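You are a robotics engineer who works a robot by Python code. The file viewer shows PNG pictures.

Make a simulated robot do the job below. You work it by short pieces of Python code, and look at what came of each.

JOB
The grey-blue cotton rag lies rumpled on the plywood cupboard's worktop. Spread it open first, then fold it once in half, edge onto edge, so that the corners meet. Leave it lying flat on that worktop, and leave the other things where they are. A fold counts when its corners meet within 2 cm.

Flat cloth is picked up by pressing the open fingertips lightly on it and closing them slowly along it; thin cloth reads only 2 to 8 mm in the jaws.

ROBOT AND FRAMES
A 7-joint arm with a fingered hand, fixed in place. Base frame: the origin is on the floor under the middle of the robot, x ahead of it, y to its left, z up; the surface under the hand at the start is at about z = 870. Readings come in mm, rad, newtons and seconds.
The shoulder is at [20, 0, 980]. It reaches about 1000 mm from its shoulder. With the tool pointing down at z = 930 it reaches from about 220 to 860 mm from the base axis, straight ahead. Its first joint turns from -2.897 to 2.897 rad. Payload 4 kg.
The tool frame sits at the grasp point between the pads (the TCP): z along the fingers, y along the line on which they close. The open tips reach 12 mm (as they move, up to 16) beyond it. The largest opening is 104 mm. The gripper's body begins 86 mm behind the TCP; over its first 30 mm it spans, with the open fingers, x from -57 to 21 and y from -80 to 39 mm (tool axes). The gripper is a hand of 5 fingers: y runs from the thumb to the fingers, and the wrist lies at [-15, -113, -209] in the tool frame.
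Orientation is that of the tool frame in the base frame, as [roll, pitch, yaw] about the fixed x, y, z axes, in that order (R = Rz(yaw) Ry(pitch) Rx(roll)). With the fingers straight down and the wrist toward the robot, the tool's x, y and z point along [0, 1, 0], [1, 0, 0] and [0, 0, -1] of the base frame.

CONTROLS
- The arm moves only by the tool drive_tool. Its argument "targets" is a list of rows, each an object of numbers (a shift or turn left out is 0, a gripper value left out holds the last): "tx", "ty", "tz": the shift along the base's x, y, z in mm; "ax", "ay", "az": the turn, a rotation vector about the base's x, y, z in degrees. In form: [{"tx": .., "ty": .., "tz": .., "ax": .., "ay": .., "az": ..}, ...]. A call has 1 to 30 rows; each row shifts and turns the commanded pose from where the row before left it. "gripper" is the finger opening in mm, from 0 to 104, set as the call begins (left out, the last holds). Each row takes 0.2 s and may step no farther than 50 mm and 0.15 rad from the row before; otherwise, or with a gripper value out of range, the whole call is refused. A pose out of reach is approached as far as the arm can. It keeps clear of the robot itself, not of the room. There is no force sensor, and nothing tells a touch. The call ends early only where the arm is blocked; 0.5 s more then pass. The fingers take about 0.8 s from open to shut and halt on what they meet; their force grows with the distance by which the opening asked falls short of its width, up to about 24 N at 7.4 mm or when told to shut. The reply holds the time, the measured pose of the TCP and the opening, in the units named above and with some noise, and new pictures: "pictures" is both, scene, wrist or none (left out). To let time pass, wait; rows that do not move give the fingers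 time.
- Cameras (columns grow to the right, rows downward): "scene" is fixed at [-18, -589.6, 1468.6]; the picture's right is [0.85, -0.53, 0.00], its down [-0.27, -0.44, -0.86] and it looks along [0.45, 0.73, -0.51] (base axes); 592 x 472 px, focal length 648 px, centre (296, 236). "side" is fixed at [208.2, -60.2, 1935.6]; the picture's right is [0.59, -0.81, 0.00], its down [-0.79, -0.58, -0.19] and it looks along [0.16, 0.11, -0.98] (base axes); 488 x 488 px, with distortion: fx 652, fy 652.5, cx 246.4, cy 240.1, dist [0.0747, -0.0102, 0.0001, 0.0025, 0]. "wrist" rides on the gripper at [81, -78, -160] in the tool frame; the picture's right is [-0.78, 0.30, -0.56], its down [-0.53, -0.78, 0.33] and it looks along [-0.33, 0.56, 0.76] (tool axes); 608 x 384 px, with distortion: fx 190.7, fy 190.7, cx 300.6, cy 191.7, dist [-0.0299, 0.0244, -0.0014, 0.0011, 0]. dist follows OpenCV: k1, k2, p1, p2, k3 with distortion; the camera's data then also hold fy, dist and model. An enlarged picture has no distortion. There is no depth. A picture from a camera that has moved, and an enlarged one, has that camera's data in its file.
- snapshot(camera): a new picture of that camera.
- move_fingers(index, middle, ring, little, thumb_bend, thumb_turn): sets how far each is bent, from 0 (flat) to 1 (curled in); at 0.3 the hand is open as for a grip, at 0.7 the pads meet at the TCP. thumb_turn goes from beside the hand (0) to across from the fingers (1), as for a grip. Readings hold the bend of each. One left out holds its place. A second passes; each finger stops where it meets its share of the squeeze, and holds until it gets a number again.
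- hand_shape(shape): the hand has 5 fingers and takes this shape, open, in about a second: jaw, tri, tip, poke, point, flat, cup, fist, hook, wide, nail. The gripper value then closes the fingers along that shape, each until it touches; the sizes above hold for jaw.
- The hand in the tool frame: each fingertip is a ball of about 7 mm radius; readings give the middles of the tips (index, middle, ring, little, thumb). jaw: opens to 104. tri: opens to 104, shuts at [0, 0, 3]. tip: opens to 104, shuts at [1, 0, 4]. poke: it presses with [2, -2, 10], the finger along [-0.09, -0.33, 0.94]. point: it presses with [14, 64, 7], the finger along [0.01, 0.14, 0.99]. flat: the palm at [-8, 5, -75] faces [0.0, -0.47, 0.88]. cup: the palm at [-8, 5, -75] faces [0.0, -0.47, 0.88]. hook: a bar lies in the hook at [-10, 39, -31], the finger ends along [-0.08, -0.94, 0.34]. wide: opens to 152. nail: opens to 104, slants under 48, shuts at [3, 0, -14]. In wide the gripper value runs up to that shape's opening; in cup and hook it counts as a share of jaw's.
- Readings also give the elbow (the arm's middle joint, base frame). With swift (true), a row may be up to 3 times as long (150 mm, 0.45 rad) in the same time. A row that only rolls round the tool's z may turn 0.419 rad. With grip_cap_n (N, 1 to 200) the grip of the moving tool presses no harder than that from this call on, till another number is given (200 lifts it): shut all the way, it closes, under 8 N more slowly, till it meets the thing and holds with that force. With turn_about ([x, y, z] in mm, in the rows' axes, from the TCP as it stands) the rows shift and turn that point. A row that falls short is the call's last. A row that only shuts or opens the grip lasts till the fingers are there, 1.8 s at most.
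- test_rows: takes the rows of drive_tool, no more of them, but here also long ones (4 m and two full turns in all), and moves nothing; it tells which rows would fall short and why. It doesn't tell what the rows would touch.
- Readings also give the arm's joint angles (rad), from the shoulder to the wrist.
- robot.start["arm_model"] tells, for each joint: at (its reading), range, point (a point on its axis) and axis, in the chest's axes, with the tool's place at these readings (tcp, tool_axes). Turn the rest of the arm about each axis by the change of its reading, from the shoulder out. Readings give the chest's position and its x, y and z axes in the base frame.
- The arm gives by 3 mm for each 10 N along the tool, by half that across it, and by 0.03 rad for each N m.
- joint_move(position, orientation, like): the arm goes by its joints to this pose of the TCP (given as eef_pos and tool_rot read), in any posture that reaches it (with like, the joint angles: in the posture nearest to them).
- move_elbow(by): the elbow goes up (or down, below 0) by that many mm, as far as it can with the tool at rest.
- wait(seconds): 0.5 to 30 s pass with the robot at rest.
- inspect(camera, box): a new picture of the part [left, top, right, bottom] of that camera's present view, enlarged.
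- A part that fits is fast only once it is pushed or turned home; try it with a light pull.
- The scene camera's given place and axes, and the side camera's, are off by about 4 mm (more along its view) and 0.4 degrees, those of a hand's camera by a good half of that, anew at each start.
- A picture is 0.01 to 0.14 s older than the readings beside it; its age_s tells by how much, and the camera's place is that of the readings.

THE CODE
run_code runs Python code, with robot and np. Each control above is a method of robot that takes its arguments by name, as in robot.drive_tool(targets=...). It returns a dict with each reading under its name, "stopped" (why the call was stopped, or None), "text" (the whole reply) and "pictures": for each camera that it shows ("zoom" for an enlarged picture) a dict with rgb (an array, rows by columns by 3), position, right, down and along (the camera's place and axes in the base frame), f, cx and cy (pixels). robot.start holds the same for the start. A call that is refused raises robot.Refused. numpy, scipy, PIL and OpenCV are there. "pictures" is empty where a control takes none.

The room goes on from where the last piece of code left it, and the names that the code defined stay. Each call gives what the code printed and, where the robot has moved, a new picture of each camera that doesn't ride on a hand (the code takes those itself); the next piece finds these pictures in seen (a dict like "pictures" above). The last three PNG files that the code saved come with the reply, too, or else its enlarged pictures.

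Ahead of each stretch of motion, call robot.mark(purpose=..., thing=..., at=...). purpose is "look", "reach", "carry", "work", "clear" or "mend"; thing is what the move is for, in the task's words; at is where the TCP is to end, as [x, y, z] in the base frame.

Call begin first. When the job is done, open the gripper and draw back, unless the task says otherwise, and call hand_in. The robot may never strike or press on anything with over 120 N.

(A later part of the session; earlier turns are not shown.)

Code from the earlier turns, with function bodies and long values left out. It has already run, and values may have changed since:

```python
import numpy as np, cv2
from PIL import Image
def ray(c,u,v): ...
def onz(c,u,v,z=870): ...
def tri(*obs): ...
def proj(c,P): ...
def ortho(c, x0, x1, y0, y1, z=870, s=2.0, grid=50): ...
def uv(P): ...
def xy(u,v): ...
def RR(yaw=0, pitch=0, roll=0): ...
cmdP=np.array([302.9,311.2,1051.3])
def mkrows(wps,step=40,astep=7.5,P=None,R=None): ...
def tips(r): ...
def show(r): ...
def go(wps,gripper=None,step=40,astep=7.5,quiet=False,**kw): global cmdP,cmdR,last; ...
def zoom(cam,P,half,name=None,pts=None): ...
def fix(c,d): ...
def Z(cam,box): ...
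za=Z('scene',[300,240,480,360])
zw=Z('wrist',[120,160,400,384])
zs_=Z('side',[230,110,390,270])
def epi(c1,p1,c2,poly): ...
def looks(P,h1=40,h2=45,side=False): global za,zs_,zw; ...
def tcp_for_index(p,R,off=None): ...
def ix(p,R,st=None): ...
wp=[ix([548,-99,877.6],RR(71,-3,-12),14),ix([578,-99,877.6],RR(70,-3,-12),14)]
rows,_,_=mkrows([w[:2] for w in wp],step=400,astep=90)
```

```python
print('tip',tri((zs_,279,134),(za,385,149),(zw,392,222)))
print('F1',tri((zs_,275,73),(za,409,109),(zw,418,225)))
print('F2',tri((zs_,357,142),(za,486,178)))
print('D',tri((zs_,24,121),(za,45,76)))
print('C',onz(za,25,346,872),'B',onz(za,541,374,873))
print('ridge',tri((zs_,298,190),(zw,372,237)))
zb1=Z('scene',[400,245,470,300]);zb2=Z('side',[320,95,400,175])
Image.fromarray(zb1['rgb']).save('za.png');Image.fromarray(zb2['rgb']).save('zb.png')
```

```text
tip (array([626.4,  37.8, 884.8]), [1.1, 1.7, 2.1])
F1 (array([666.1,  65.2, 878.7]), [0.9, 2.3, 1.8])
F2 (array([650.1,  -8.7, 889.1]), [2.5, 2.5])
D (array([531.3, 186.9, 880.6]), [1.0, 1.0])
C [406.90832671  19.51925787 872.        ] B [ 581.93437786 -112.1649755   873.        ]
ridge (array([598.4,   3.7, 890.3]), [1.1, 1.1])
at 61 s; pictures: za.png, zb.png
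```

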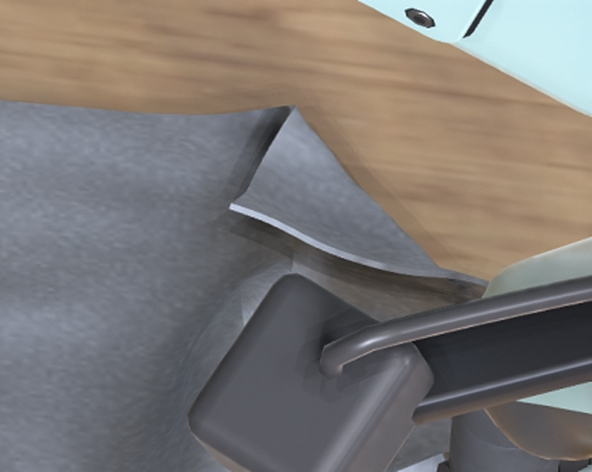

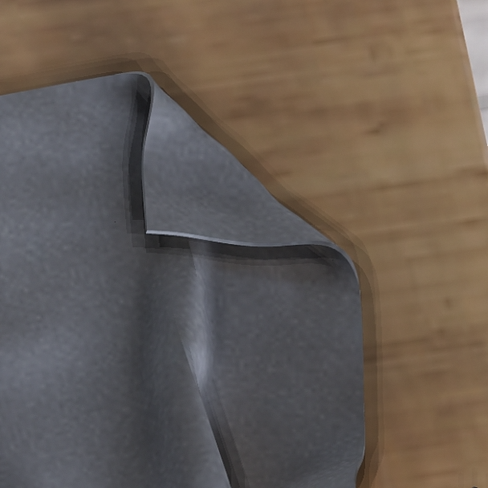

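```python
P0=cmdP.copy()
wp=[(P0+[0,3,22],None,14),([590,-70,945],RR(40,6,-4),35),([622,25,935],RR(0,17),35),([632,39,908],RR(-12,20),22),([632,39,892],None,10)]
rows,_,_=mkrows([w[:2] for w in wp]+[([700,48,890],RR(0,0))],step=400,astep=90)
print(robot.test_rows(targets=rows)['text'])
robot.mark(purpose='reach',thing='rag',at=[632,39,892])
r=go(wp[:1],quiet=True)
r=go(wp[1:],gripper=30)
looks([635,35,885],28,48)
```

```text
every row is in reach
fingertips at the last pose, as now bent (base frame): [[739.0, 53.0, 887.0], [738.0, 36.0, 886.0], [738.0, 19.0, 889.0], [740.0, 4.0, 903.0], [663.0, 47.0, 887.0]]
t 65.7 pos [633.4, 37.9, 892.2] cmd [632.  39. 892.] w 30.7 stopped None
 tips [[656.4, 38.6, 895.8], [652.1, 22.6, 897.3], [649.0, 6.7, 899.9], [643.1, -8.9, 911.4], [613.2, 42.3, 881.4]]
 q [2.087, -0.979, 1.826, 1.888, -1.08, -0.436, 1.922] elbow [177.1, 274.6, 1194.4] bend [0.58, 0.59, 0.58, 0.58, 0.58, 1.0]
at 66 s; pictures: scene, side, za.png, w.png
```

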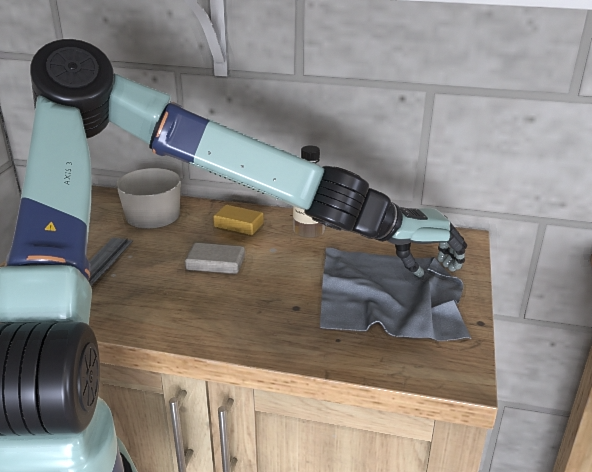

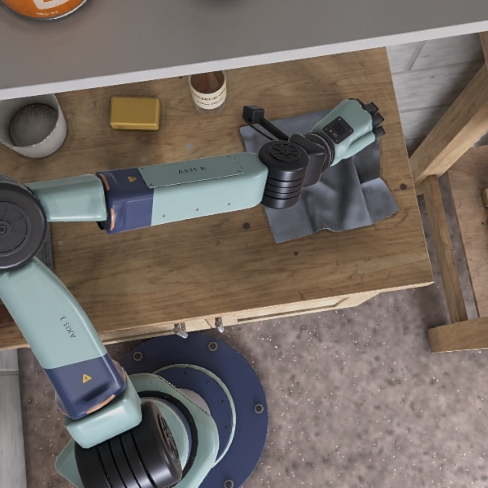

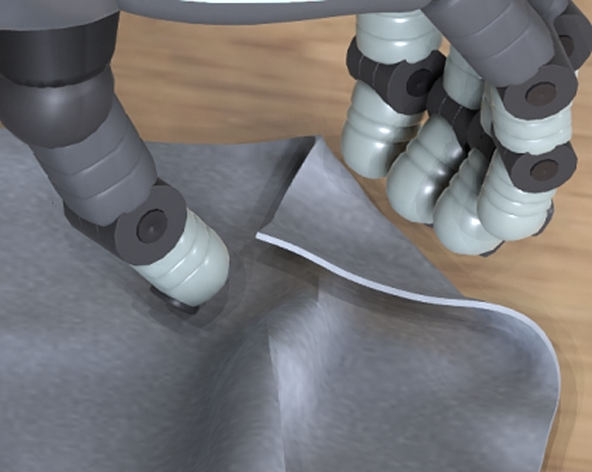

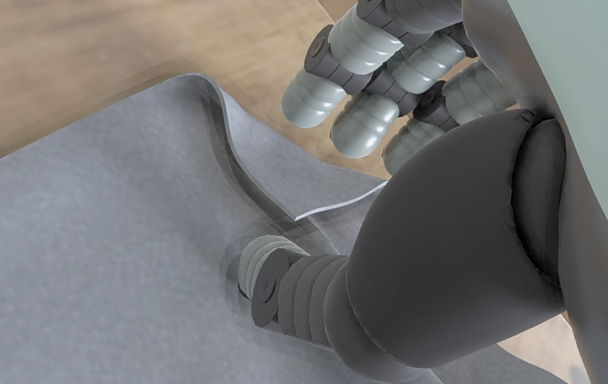

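```python
print('tip',tri((za,257,235),(zw,296,218)))
r=go([([643,35,892.5],None,6),([648,34,895],None,6)],quiet=True)
r=go([([649,34,895],None)],gripper=14)
looks([645,35,890],26,45)
```

```text
tip (array([626.7,  39.4, 885.5]), [0.9, 0.9])
t 68.0 pos [648.7, 33.8, 894.4] cmd [649.  34. 895.] w 13.7 stopped None
 tips [[660.8, 37.2, 895.3], [658.9, 20.1, 896.1], [652.6, 3.2, 896.7], [646.8, -9.1, 909.8], [641.1, 36.3, 890.0]]
 q [2.129, -0.993, 1.836, 1.838, -1.122, -0.442, 1.965] elbow [188.6, 270.7, 1191.3] bend [0.69, 0.66, 0.68, 0.68, 0.65, 1.0]
at 68 s; pictures: scene, side, za.png, w.png
```

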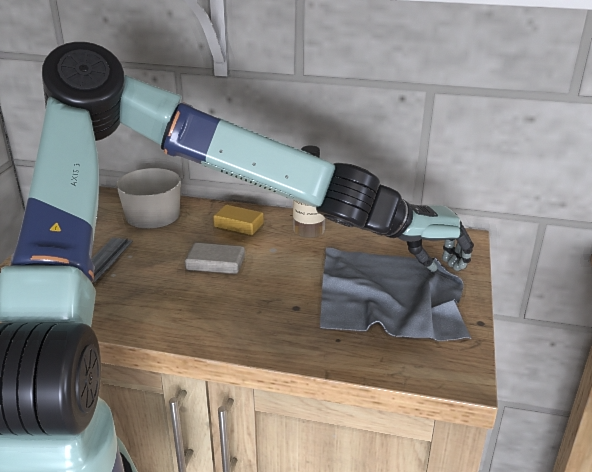

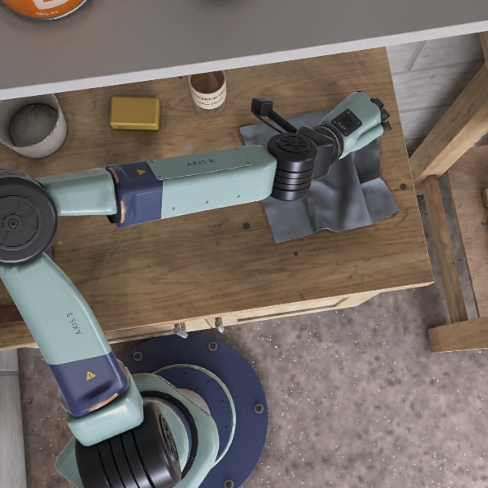

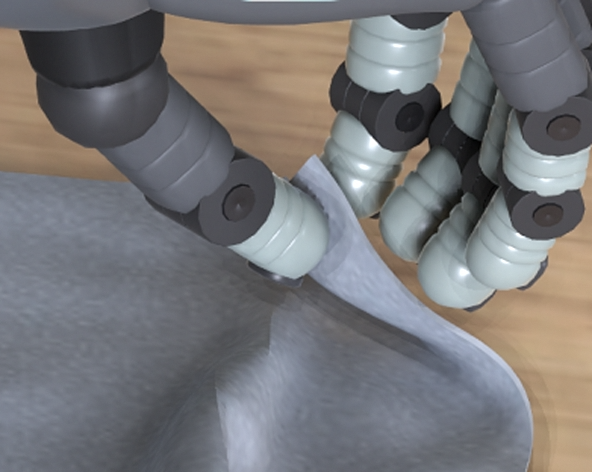

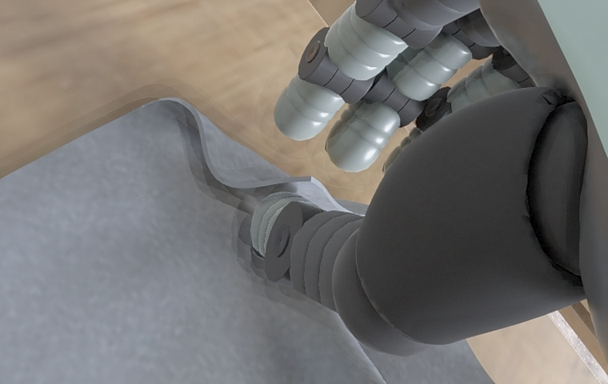

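```python
r=go([([650,34,895],None)],gripper=0,quiet=True)
print(r['gripper_width'],r['fingertips'])
robot.mark(purpose='work',thing='rag',at=[708,54,889])
r=go([([668,38,903],RR(-9,14),10),([692,47,898],RR(-4,6),12),([708,54,890],RR(0,0),10)])
looks([570,40,880],72,90,side=100)
```

```text
0.5 [[6.5, 1.4, 3.2], [-10.6, 2.0, 4.3], [-27.8, -0.6, -0.5], [-42.4, 1.5, -11.4], [-1.3, -6.9, 4.6]]
t 71.9 pos [708.3, 54.5, 888.4] cmd [708.  54. 890.] w 0.5 stopped None
 tips [[710.5, 61.0, 884.1], [709.5, 41.2, 884.3], [707.7, 26.7, 888.8], [709.8, 12.1, 899.7], [702.5, 52.1, 885.9]]
 q [2.426, -1.03, 1.939, 1.375, -1.782, -0.819, 2.454] elbow [266.8, 215.5, 1172.5] bend [0.7, 0.71, 0.72, 0.72, 0.7, 1.0]
at 72 s; pictures: scene, side, za.png, w.png, zb.png
```

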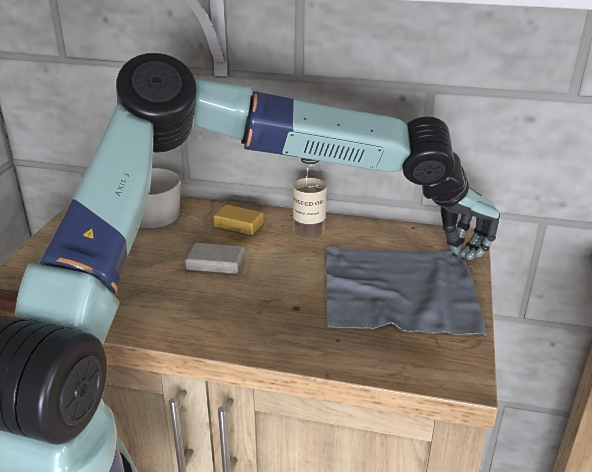

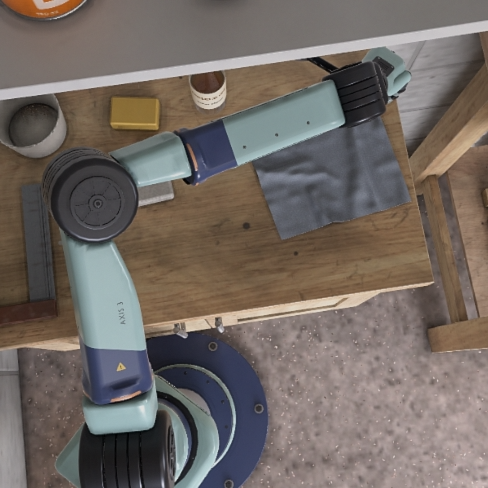

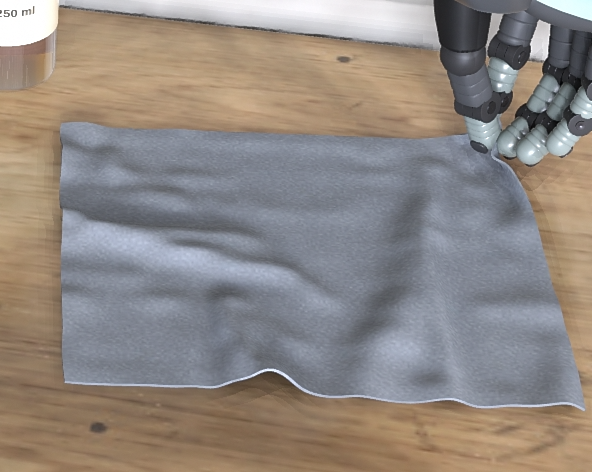

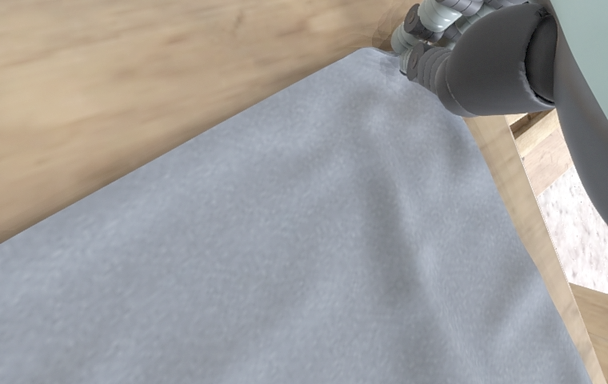

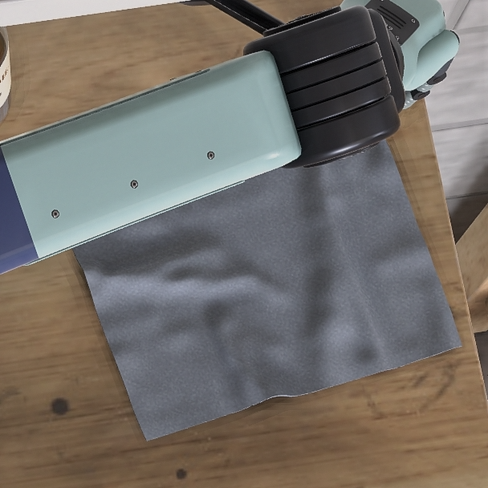

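```python
robot.mark(purpose='clear',thing='rag',at=[480,60,990])
r=go([([716,55,890],None,5)],gripper=20,quiet=True)
r=go([([720,55,912],None,14),([690,55,955],RR(0,4),30),([560,55,990],RR(0,4),42),([440,50,985],RR(0,4),42)],gripper=40)
za=Z('scene',[310,220,500,360]);zs_=Z('side',[230,70,430,270])
Image.fromarray(za['rgb']).save('za.png');Image.fromarray(zs_['rgb']).save('zb.png')
```

```text
t 75.8 pos [437.0, 50.1, 987.6] cmd [440.  50. 985.] w 39.7 stopped None
 tips [[463.8, 55.9, 984.6], [464.0, 38.9, 985.5], [463.6, 22.7, 989.3], [465.1, 8.9, 1001.4], [408.7, 50.4, 982.4]]
 q [1.475, -0.656, 1.176, 2.159, -1.988, -0.763, 2.299] elbow [-0.5, 230.6, 1280.6] bend [0.55, 0.54, 0.55, 0.55, 0.55, 1.0]
at 76 s; pictures: scene, side, za.png, zb.png
```

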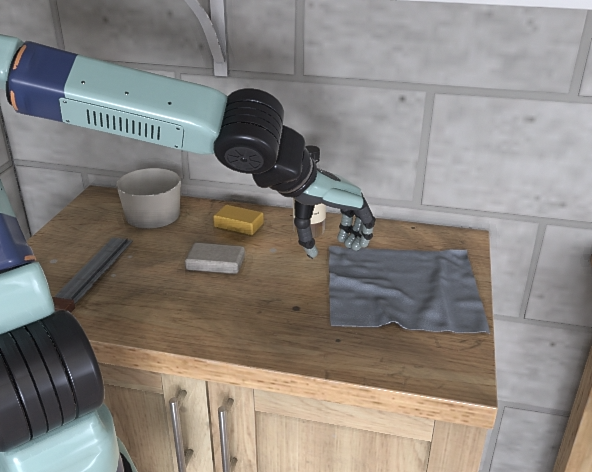

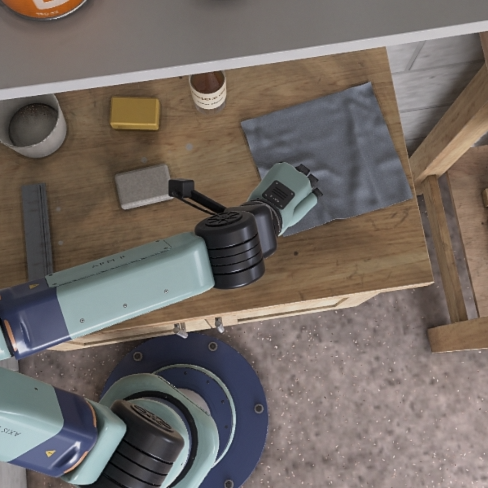

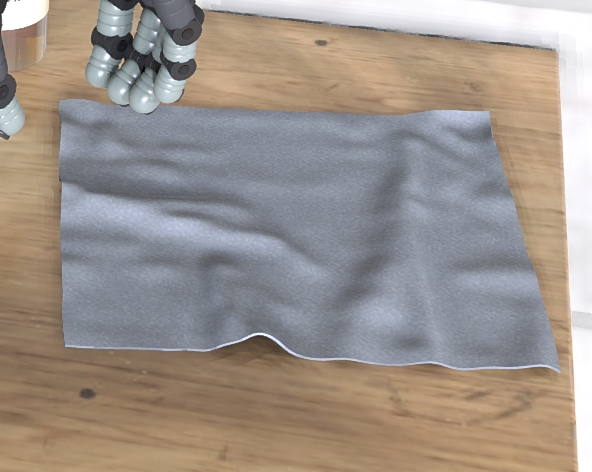

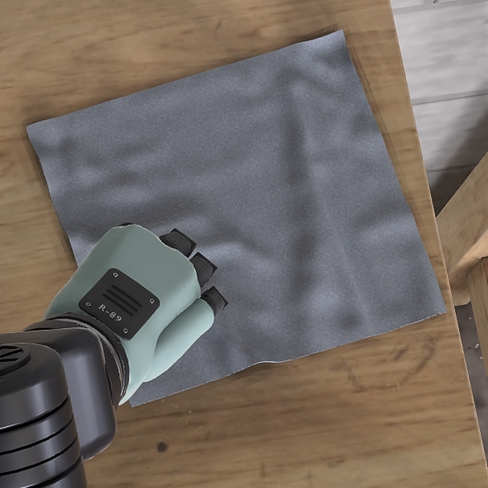

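```python
Dp=tri((zs_,26,125),(za,60,100));Ap=tri((zs_,342,30),(za,489,111));Bp=tri((zs_,444,312),(za,560,371));Cp=tri((zs_,132,406),(za,65,346))
print(Dp,Ap,Bp,Cp,sep='\n')
Dp,Ap,Bp,Cp=Dp[0],Ap[0],Bp[0],Cp[0]
for n,a,b_ in (('DA',Dp,Ap),('AB',Ap,Bp),('BC',Bp,Cp),('CD',Cp,Dp),('DB',Dp,Bp),('AC',Ap,Cp)): print(n,np.linalg.norm((a-b_)[:2]).round(1),np.degrees(np.arctan2((b_-a)[1],(b_-a)[0])).round(1))
print([uv(p) for p in (Ap,Bp,Cp,Dp)])
print('bump',tri((zs_,268,362),(za,259,334)))
w=robot.snapshot(camera='wrist')['pictures']['wrist']
zw=Z('wrist',[210,120,410,290]);Image.fromarray((255*(zw['rgb']/255.)**0.7).astype(np.uint8)).resize((1216,768),Image.BICUBIC).save('w.png')
```

```text
(array([542.6, 193.9, 875.5]), [1.4, 1.4])
(array([730.3,  53.5, 881. ]), [0.4, 0.4])
(array([ 605.1, -118.9,  872.4]), [1.1, 1.1])
(array([424.2,  17.2, 870.8]), [0.5, 0.5])
DA 234.4 -36.8
AB 213.1 -126.0
BC 226.4 143.0
CD 212.7 56.2
DB 319.0 -78.7
AC 308.2 -173.2
[array([-38., 358.]), array([ -2., 148.]), array([-226.,  114.]), array([-270.,  322.])]
bump (array([497.3, -39. , 885.9]), [3.3, 3.3])
at 76 s; pictures: w.png
```

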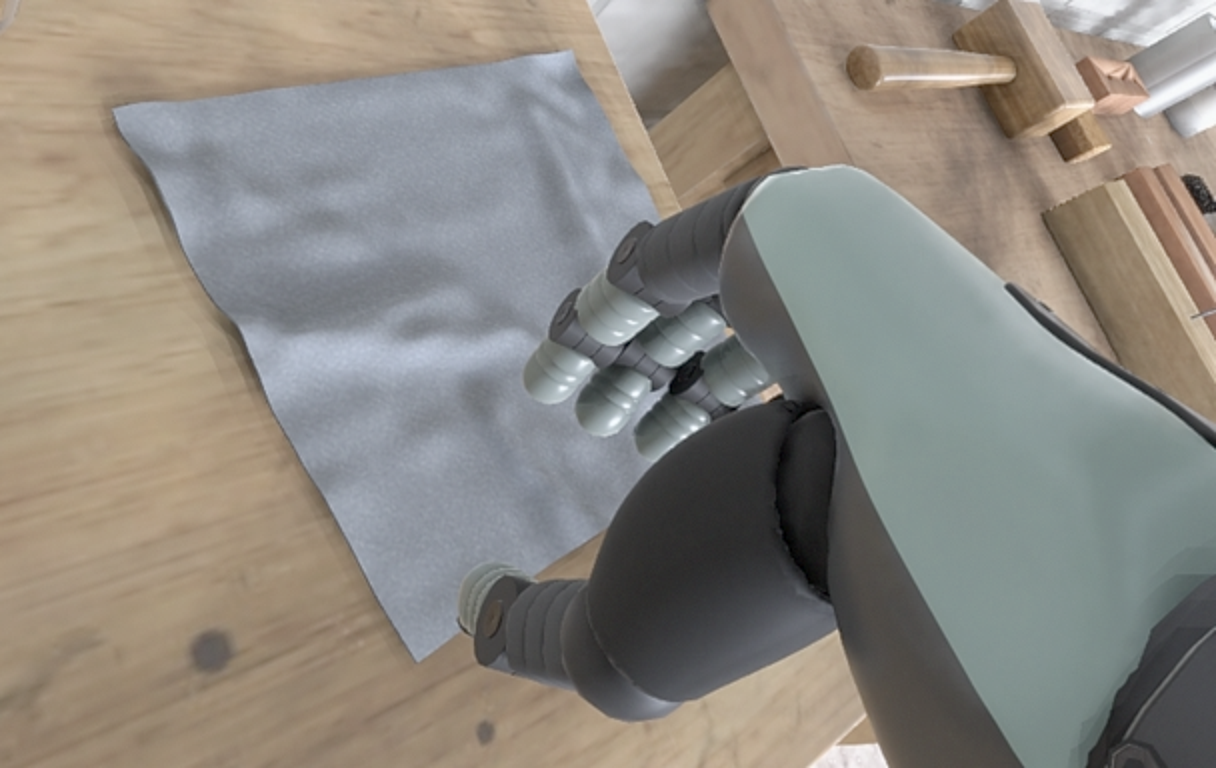

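```python
print('C',tri((zw,208,330),(za,65,346),(zs_,132,406)))
C1=np.array([424.5,17.5,871])
wp=[([437,21,915],RR(2,-3),35),([437,21,894],RR(2,-4),20),([437,21,882.8],None,7)]
wp2=[([400,34,882.8],None,10)]
rows,_,_=mkrows([w[:2] for w in wp+wp2]+[([490,-20,990],RR(-36,0)),([560,-80,890],RR(-75,0))],step=400,astep=90)
print(robot.test_rows(targets=rows)['text'])
robot.mark(purpose='reach',thing='rag',at=[437,21,883])
r=go(wp,gripper=34)
robot.mark(purpose='work',thing='rag',at=[400,34,883])
r=go(wp2)
za=Z('scene',[280,220,500,370]);zs_=Z('side',[210,70,420,280]);zw=Z('wrist',[220,110,400,320])
Image.fromarray(za['rgb']).save('za.png');Image.fromarray(zs_['rgb']).save('zb.png');Image.fromarray((255*(zw['rgb']/255.)**0.7).astype(np.uint8)).resize((1216,768),Image.BICUBIC).save('w.png')
```

```text
C (array([424.1,  17.4, 870.4]), [0.6, 0.3, 0.8])
would fall short: row 6 (row 6: joint 2, 7 at its end (1 is at the shoulder); short by 96.0 mm and 0.489 rad; another posture of the arm reaches the last pose)
fingertips at the last pose, as now bent (base frame): [[573.0, -105.0, 886.0], [557.0, -110.0, 886.0], [541.0, -114.0, 890.0], [527.0, -120.0, 902.0], [553.0, -54.0, 887.0]]
t 77.6 pos [438.2, 20.9, 885.0] cmd [437.   21.  882.8] w 34.2 stopped None
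 tips [[461.7, 27.0, 878.9], [462.6, 10.5, 879.0], [462.7, -5.8, 883.5], [465.9, -21.2, 895.2], [414.4, 20.0, 883.0]]
 q [1.874, -0.527, 1.649, 2.211, -1.883, -0.595, 2.058] elbow [77.3, 183.7, 1308.5] bend [0.57, 0.57, 0.57, 0.57, 0.57, 1.0]
t 78.9 pos [400.7, 32.5, 883.6] cmd [400.   34.  882.8] w 34.1 stopped None
 tips [[424.2, 38.6, 877.6], [425.1, 22.1, 877.6], [425.3, 5.8, 882.1], [428.4, -9.6, 893.9], [374.8, 31.8, 882.4]]
 q [1.655, -0.504, 1.485, 2.311, -1.909, -0.562, 2.091] elbow [35.4, 182.5, 1311.6] bend [0.57, 0.57, 0.57, 0.57, 0.57, 1.0]
at 79 s; pictures: scene, side, za.png, zb.png, w.png
```

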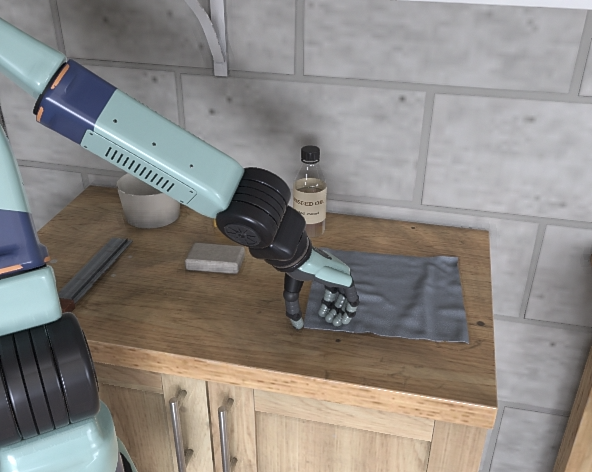

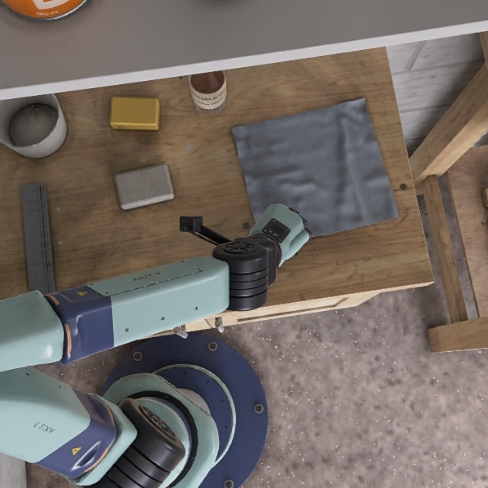

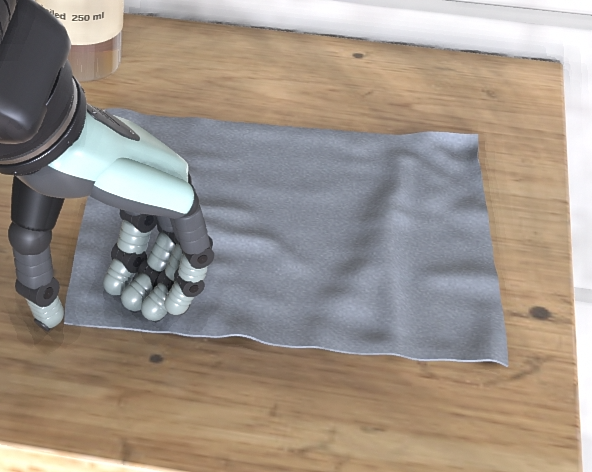

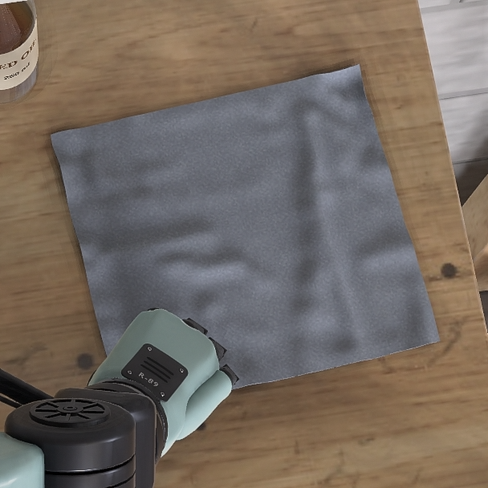

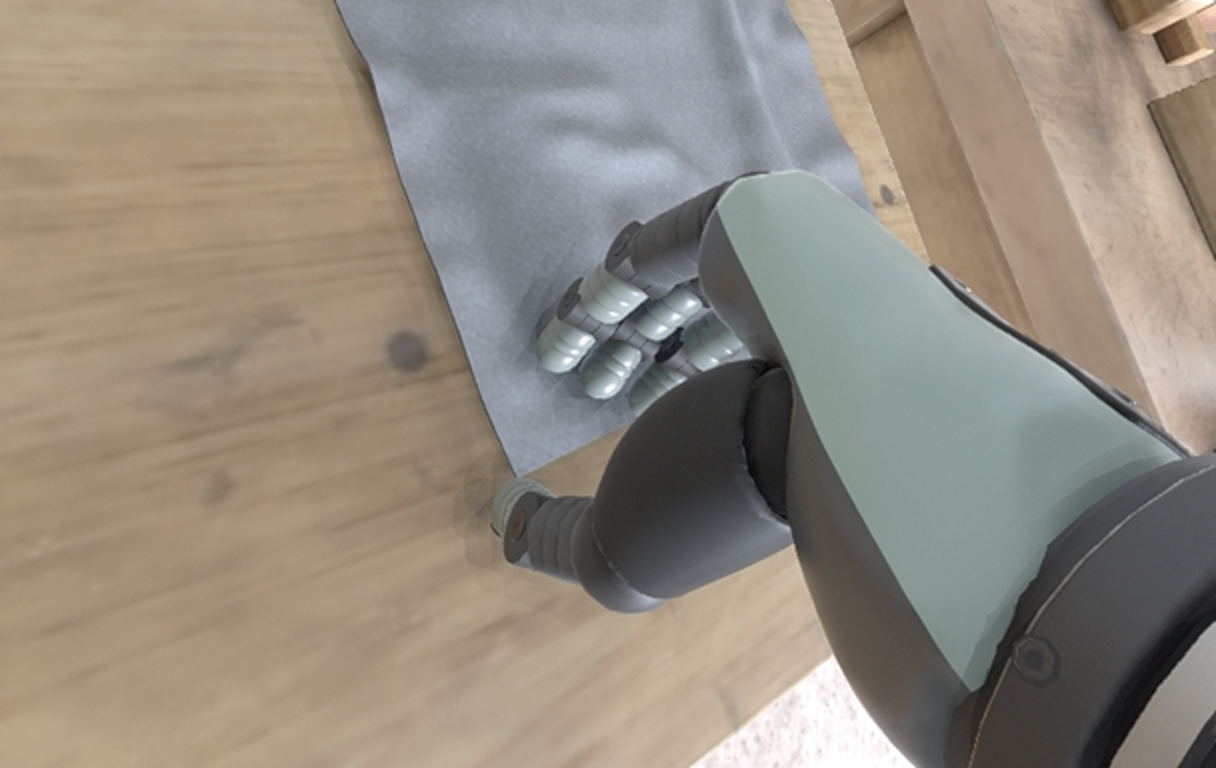

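```python
Dp=onz(zs_,50,135,875);Ap=tri((zs_,358,65),(za,478,135));Bp=tri((zs_,439,340),(za,508,366));Cp=tri((zw,259,238),(za,64,323))
print(Dp,Ap,Bp,Cp,sep='\n');Ap,Bp,Cp=Ap[0],Bp[0],Cp[0]
for n,a,b_ in (('DA',Dp,Ap),('AB',Ap,Bp),('BC',Bp,Cp),('CD',Cp,Dp),('DB',Dp,Bp),('AC',Ap,Cp)): print(n,np.linalg.norm((a-b_)[:2]).round(1),np.degrees(np.arctan2((b_-a)[1],(b_-a)[0])).round(1))
print([uv(p) for p in (Ap,Bp,Cp,Dp)])
for yaw,pitch,roll in ((-40,0,0),(-50,0,0),(-60,0,0),(-75,0,0),(-50,10,0),(-60,10,0),(-60,-10,0)):
    rows,_,_=mkrows([([480,-25,985],RR(yaw/2,pitch/2)),([560,-85,890],RR(yaw,pitch,roll))],step=400,astep=90)
    print(yaw,pitch,robot.test_rows(targets=rows)['text'].split('\n')[0])
```

```text
[524.73467989 198.47709226 875.        ]
(array([701.1,  45.8, 879.7]), [0.1, 0.1])
(array([ 565.4, -118.5,  871.4]), [0.5, 0.5])
(array([386.6,  34.2, 870.6]), [0.9, 0.9])
DA 233.3 -40.9
AB 213.1 -129.6
BC 235.1 139.5
CD 214.6 49.9
DB 319.6 -82.7
AC 314.7 -177.9
[array([-53., 332.]), array([-30., 120.]), array([-265.,   99.]), array([-285.,  312.])]
-40 0 every row is in reach
-50 0 would fall short: row 2 (row 2: joint 2, 7 at its end (1 is at the shoulder); short by 10.0 mm and 0.035 rad; another posture of the arm reaches the last pose)
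-60 0 would fall short: row 2 (row 2: joint 2, 7 at its end (1 is at the shoulder); short by 55.0 mm and 0.227 rad; another posture of the arm reaches the last pose)
-75 0 would fall short: row 2 (row 2: joint 2, 7 at its end (1 is at the shoulder); short by 99.0 mm and 0.471 rad; another posture of the arm reaches the last pose)
-50 10 would fall short: row 2 (row 2: joint 2, 7 at its end (1 is at the shoulder); short by 12.0 mm and 0.035 rad; another posture of the arm reaches the last pose)
-60 10 would fall short: row 2 (row 2: joint 2, 7 at its end (1 is at the shoulder); short by 58.0 mm and 0.227 rad; another posture of the arm reaches the last pose)
-60 -10 would fall short: row 2 (row 2: joint 2, 7 at its end (1 is at the shoulder); short by 52.0 mm and 0.209 rad; another posture of the arm reaches the last pose)
at 79 s; pictures: scene, side
```

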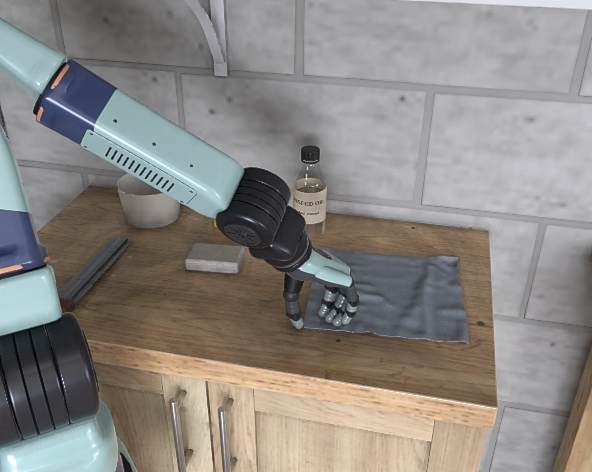

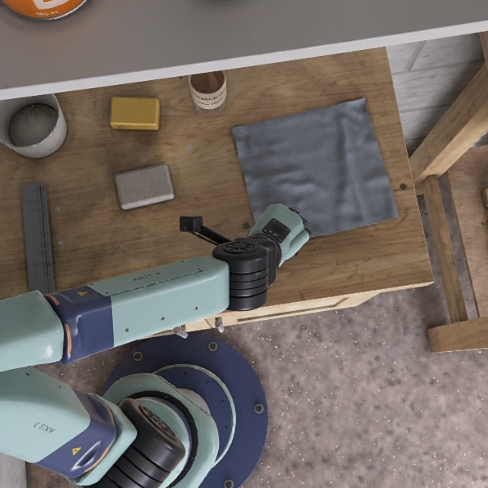

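```python
rows,_,_=mkrows([([460,100,965],RR(50,0)),([528,171,888],RR(97,-4)),([520,-20,930],RR(45,0)),([676,45,890],RR(2,0))],step=400,astep=90)
print(robot.test_rows(targets=rows)['text'])
robot.mark(purpose='reach',thing='rag',at=[400,34,881])
r=go([([400,34.5,881.2],RR(2,0.5))],quiet=True)
for g in (24,14):
    r=go([(cmdP,None)],gripper=g,quiet=True); print(r['t'],r['eef_pos'],r['gripper_width'],r['fingertips'])
looks([402,34,880],22,38)
```

```text
every row is in reach
fingertips at the last pose, as now bent (base frame): [[700.0, 51.0, 886.0], [701.0, 34.0, 886.0], [701.0, 18.0, 890.0], [704.0, 3.0, 902.0], [651.0, 43.0, 887.0]]
80.9 [400.0, 33.4, 882.3] 20.9 [[6.4, 13.0, 2.8], [-11.2, 15.1, 3.2], [-27.1, 13.3, 0.0], [-43.1, 16.2, -12.0], [1.0, -8.2, -0.1]]
82.1 [400.1, 33.5, 882.3] 11.1 [[6.1, 9.5, 2.6], [-11.8, 11.1, 3.1], [-27.8, 8.2, 0.4], [-43.4, 10.8, -11.9], [1.2, -3.9, -0.4]]
at 82 s; pictures: scene, side, za.png, w.png
```

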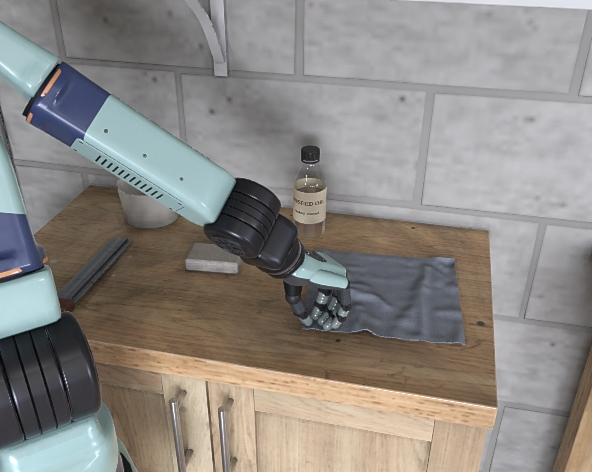

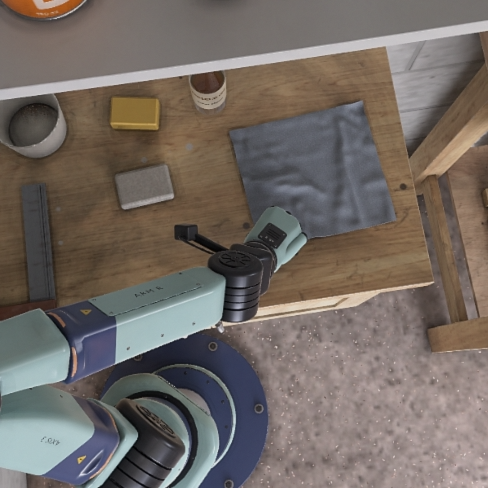

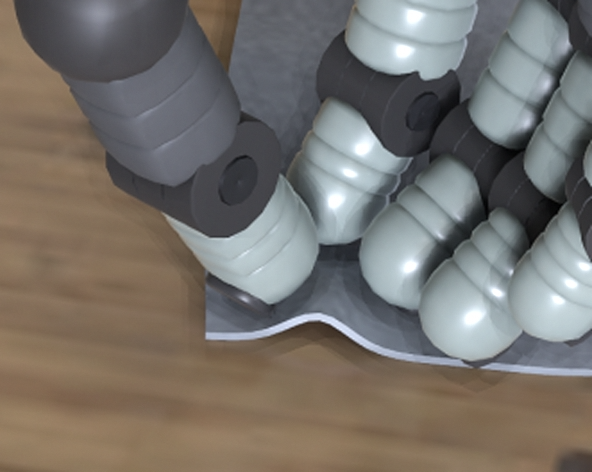

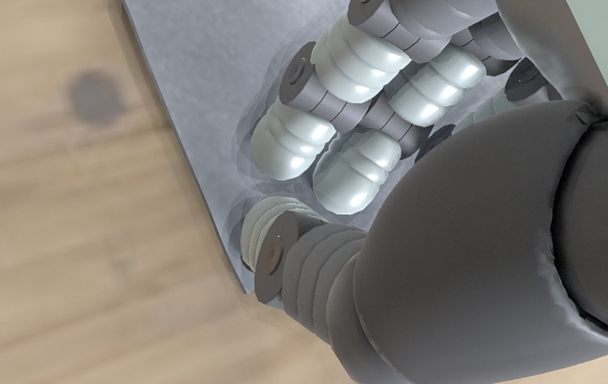

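```python
Ct=tri((za,206,338),(zw,246,293));print(Ct);Ct=Ct[0]
f=np.array([np.cos(np.radians(3)),np.sin(np.radians(3)),0])
Pg=Ct+f*(6.5+27.5);Pg[2]=881.5
robot.mark(purpose='mend',thing='rag',at=[float(v) for v in Pg])
r=go([([400,34.5,889],None)],quiet=True)
r=go([([Pg[0],Pg[1],889],RR(3,0),7)],gripper=40,quiet=True)
looks([402,34,880],24,42)
print(Pg,tips(r).round(1))
```

```text
(array([383.7,  33.1, 869.7]), [2.0, 2.0])
[417.65340418  34.87942251 881.5       ] [[447.3  41.1 885.1]
 [446.6  23.9 885.7]
 [449.1   8.2 889.4]
 [451.5  -7.  902.5]
 [391.8  32.  886.9]]
at 84 s; pictures: scene, side, za.png, w.png
```

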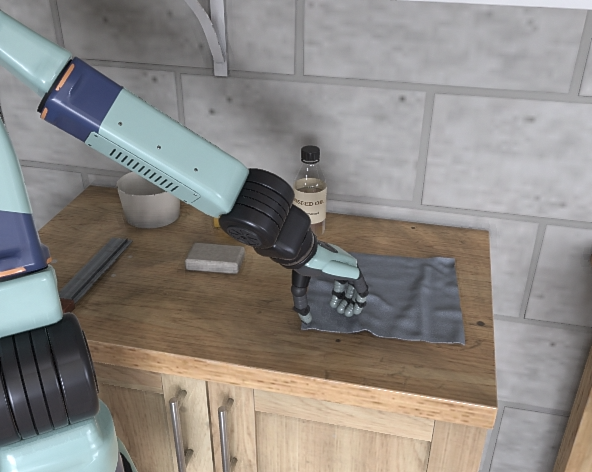

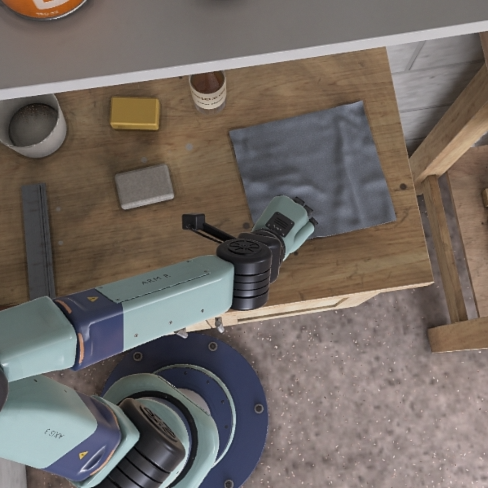

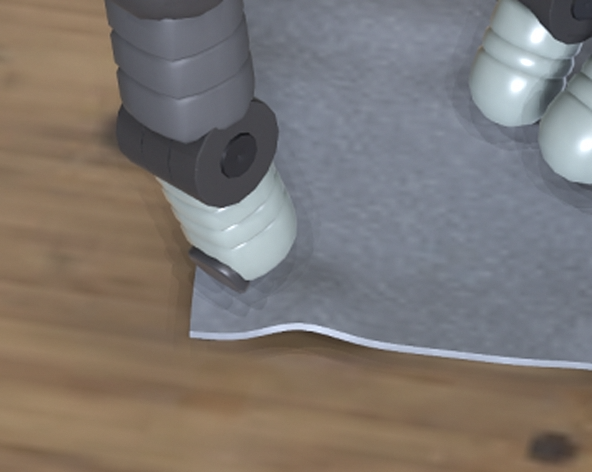

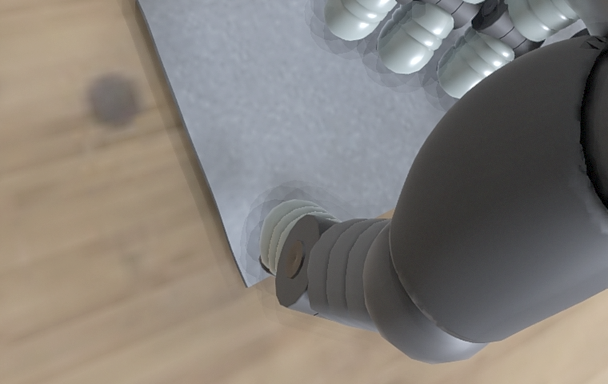

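```python
robot.mark(purpose='reach',thing='rag',at=[417,36,881.5])
r=go([([416.5,36,881.3],None,8)],quiet=True)
for g in (30,20,10):
    r=go([(cmdP,None)],gripper=g,quiet=True); print(r['t'],r['eef_pos'],r['gripper_width'],r['fingertips'])
looks([415,34,885],24,42)
```

```text
85.9 [416.6, 34.5, 883.2] 24.6 [[6.0, 10.9, 0.7], [-11.2, 16.0, 1.6], [-26.6, 18.2, -0.1], [-42.3, 19.7, -12.1], [1.7, -3.3, -3.0]]
86.6 [416.7, 34.5, 883.6] 17.7 [[6.1, 16.5, 4.4], [-11.0, 17.3, 3.6], [-26.3, 17.6, -0.1], [-42.9, 18.5, -12.3], [-0.8, -16.3, 2.8]]
87.7 [416.6, 34.5, 883.2] 7.7 [[5.8, 10.5, 3.6], [-11.3, 10.2, 3.0], [-26.8, 10.0, 0.6], [-42.9, 13.1, -12.6], [0.9, -3.0, 0.3]]
at 88 s; pictures: scene, side, za.png, w.png
```

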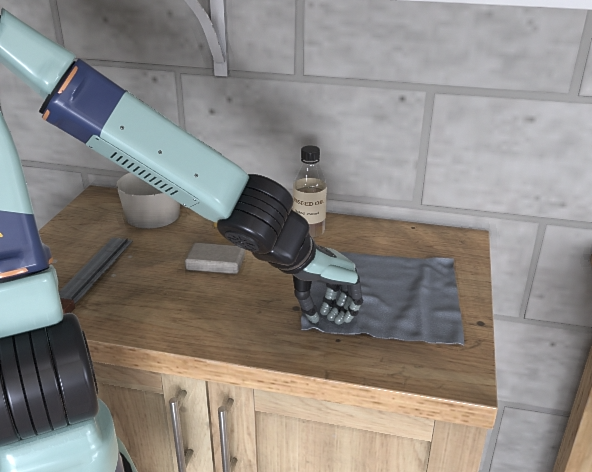

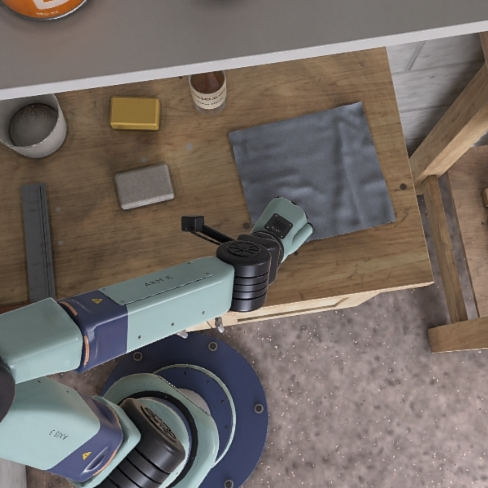

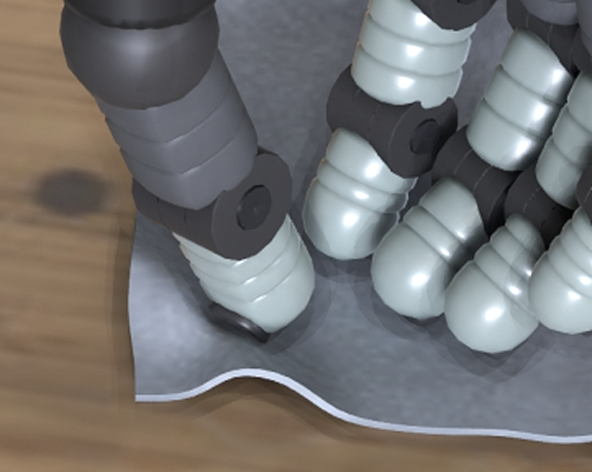

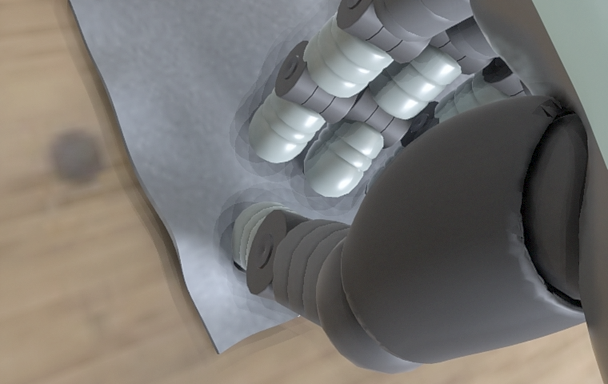

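```python
Ct=tri((za,136,399),(zw,219,353));print(Ct);Ct=Ct[0]
Pg=Ct+f*(7+29.5);Pg[2]=882.3
robot.mark(purpose='mend',thing='rag',at=[float(v) for v in Pg])
r=go([([417,36,893],None)],quiet=True)
r=go([([Pg[0],Pg[1]+2,892],None,7)],gripper=44,quiet=True)
looks([410,34,880],24,42)
Ct2=None
print(Pg,tips(r).round(1))
```

```text
(array([382.3,  31.5, 869.8]), [1.7, 1.7])
[418.74997802  33.4102624  882.3       ] [[447.4  39.2 889.9]
 [448.   23.  890.2]
 [448.6   6.8 893.1]
 [453.4  -8.  906.5]
 [388.7  30.5 890.6]]
at 90 s; pictures: scene, side, za.png, w.png
```

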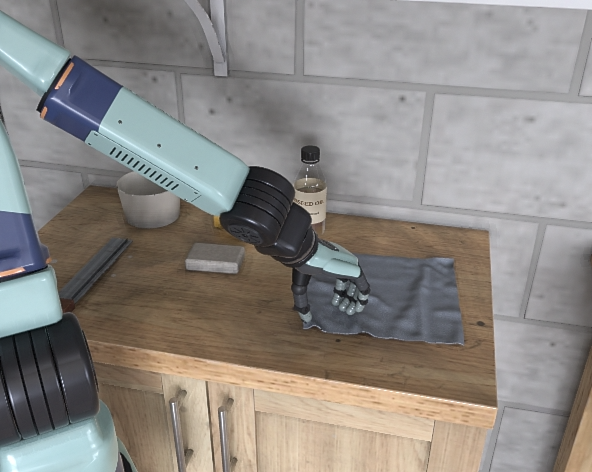

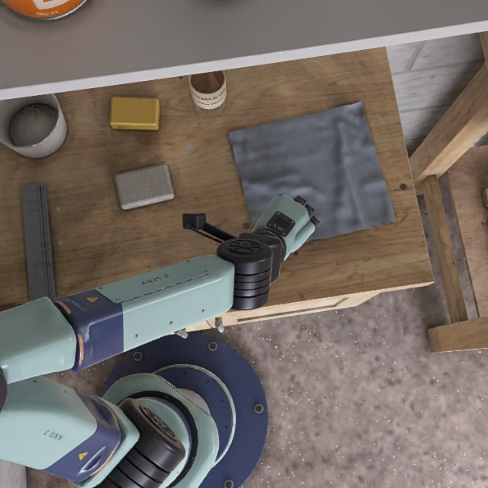

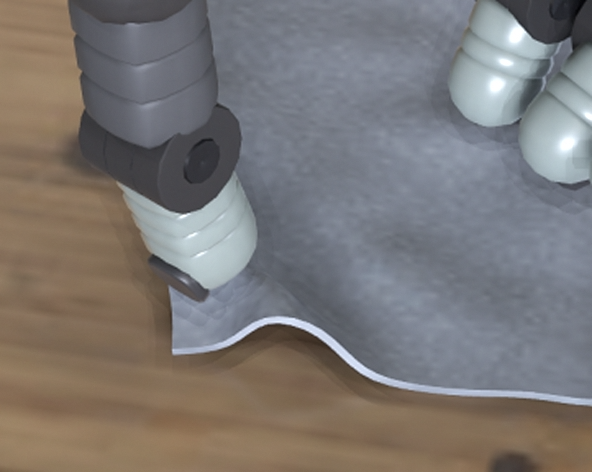

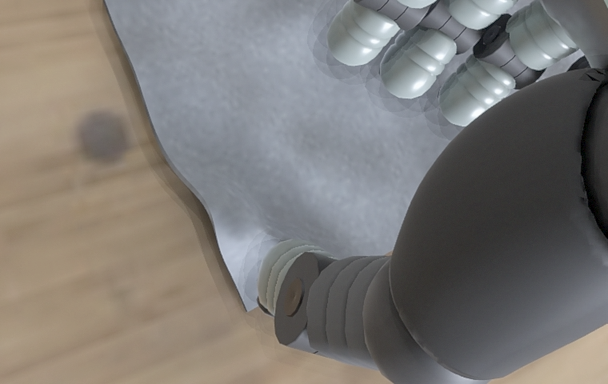

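```python
robot.mark(purpose='reach',thing='rag',at=[428,38,883])
r=go([([412,37.5,890],RR(3,2),8),([412.5,37.5,882.6],RR(3,3),8)])
r=go([([428,38,882.6],None,6)])
looks([410,34,880],24,42)
```

```text
t 90.5 pos [413.6, 35.1, 884.1] cmd [412.5  37.5 882.6] w 44.0 stopped None
 tips [[442.6, 42.1, 881.6], [443.1, 25.9, 881.8], [445.4, 9.4, 885.5], [446.8, -5.4, 897.8], [383.1, 33.3, 879.8]]
 q [1.641, -0.346, 1.553, 2.356, -1.702, -0.353, 1.836] elbow [27.2, 127.9, 1338.9] bend [0.53, 0.53, 0.53, 0.53, 0.52, 1.0]
t 91.6 pos [427.7, 35.8, 882.9] cmd [428.   38.  882.6] w 44.8 stopped None
 tips [[456.6, 42.8, 880.2], [457.2, 26.6, 880.4], [459.5, 10.1, 884.1], [461.0, -4.7, 896.5], [395.3, 34.3, 879.4]]
 q [1.744, -0.368, 1.646, 2.313, -1.723, -0.372, 1.869] elbow [43.3, 132.9, 1336.4] bend [0.53, 0.53, 0.53, 0.53, 0.52, 1.0]
at 92 s; pictures: scene, side, za.png, w.png
```

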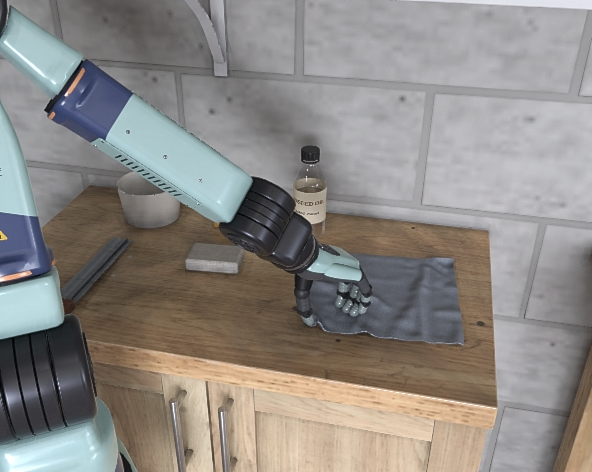

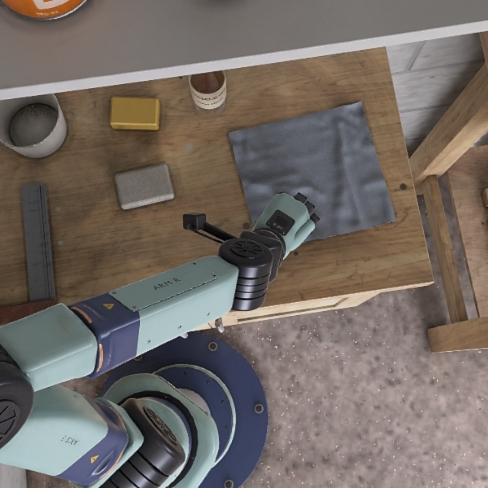

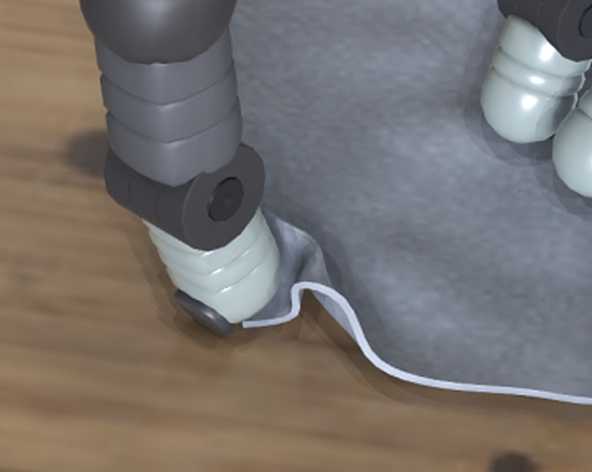

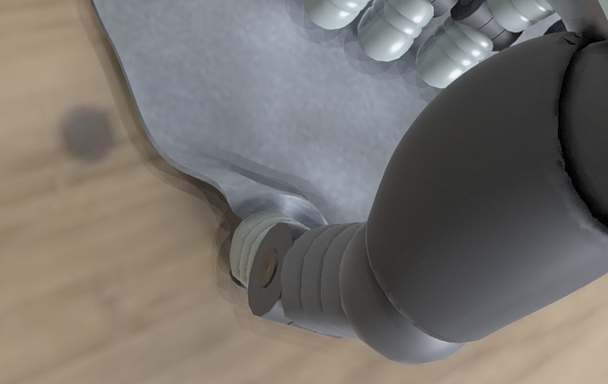

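```python
r=go([([412,37.5,882.4],RR(3,2),6),([412,37.5,882.4],None),([412,37.5,882.4],None)],gripper=0,grip_cap_n=5)
print(r['fingertips'])
looks([410,34,880],24,42)
```

```text
t 93.3 pos [412.4, 36.2, 883.9] cmd [412.   37.5 882.4] w 0.0 stopped None
 tips [[418.9, 42.3, 879.4], [418.5, 25.5, 880.3], [419.9, 8.9, 882.5], [422.9, -6.5, 896.3], [401.1, 35.7, 879.5]]
 q [1.642, -0.353, 1.552, 2.349, -1.749, -0.363, 1.887] elbow [30.2, 130.8, 1337.8] bend [0.68, 0.7, 0.7, 0.7, 0.68, 1.0]
[[5.8, 6.6, 4.8], [-11.0, 5.4, 3.8], [-27.6, 6.1, 1.7], [-43.2, 8.9, -12.0], [0.1, -11.5, 3.9]]
at 94 s; pictures: scene, side, za.png, w.png
```

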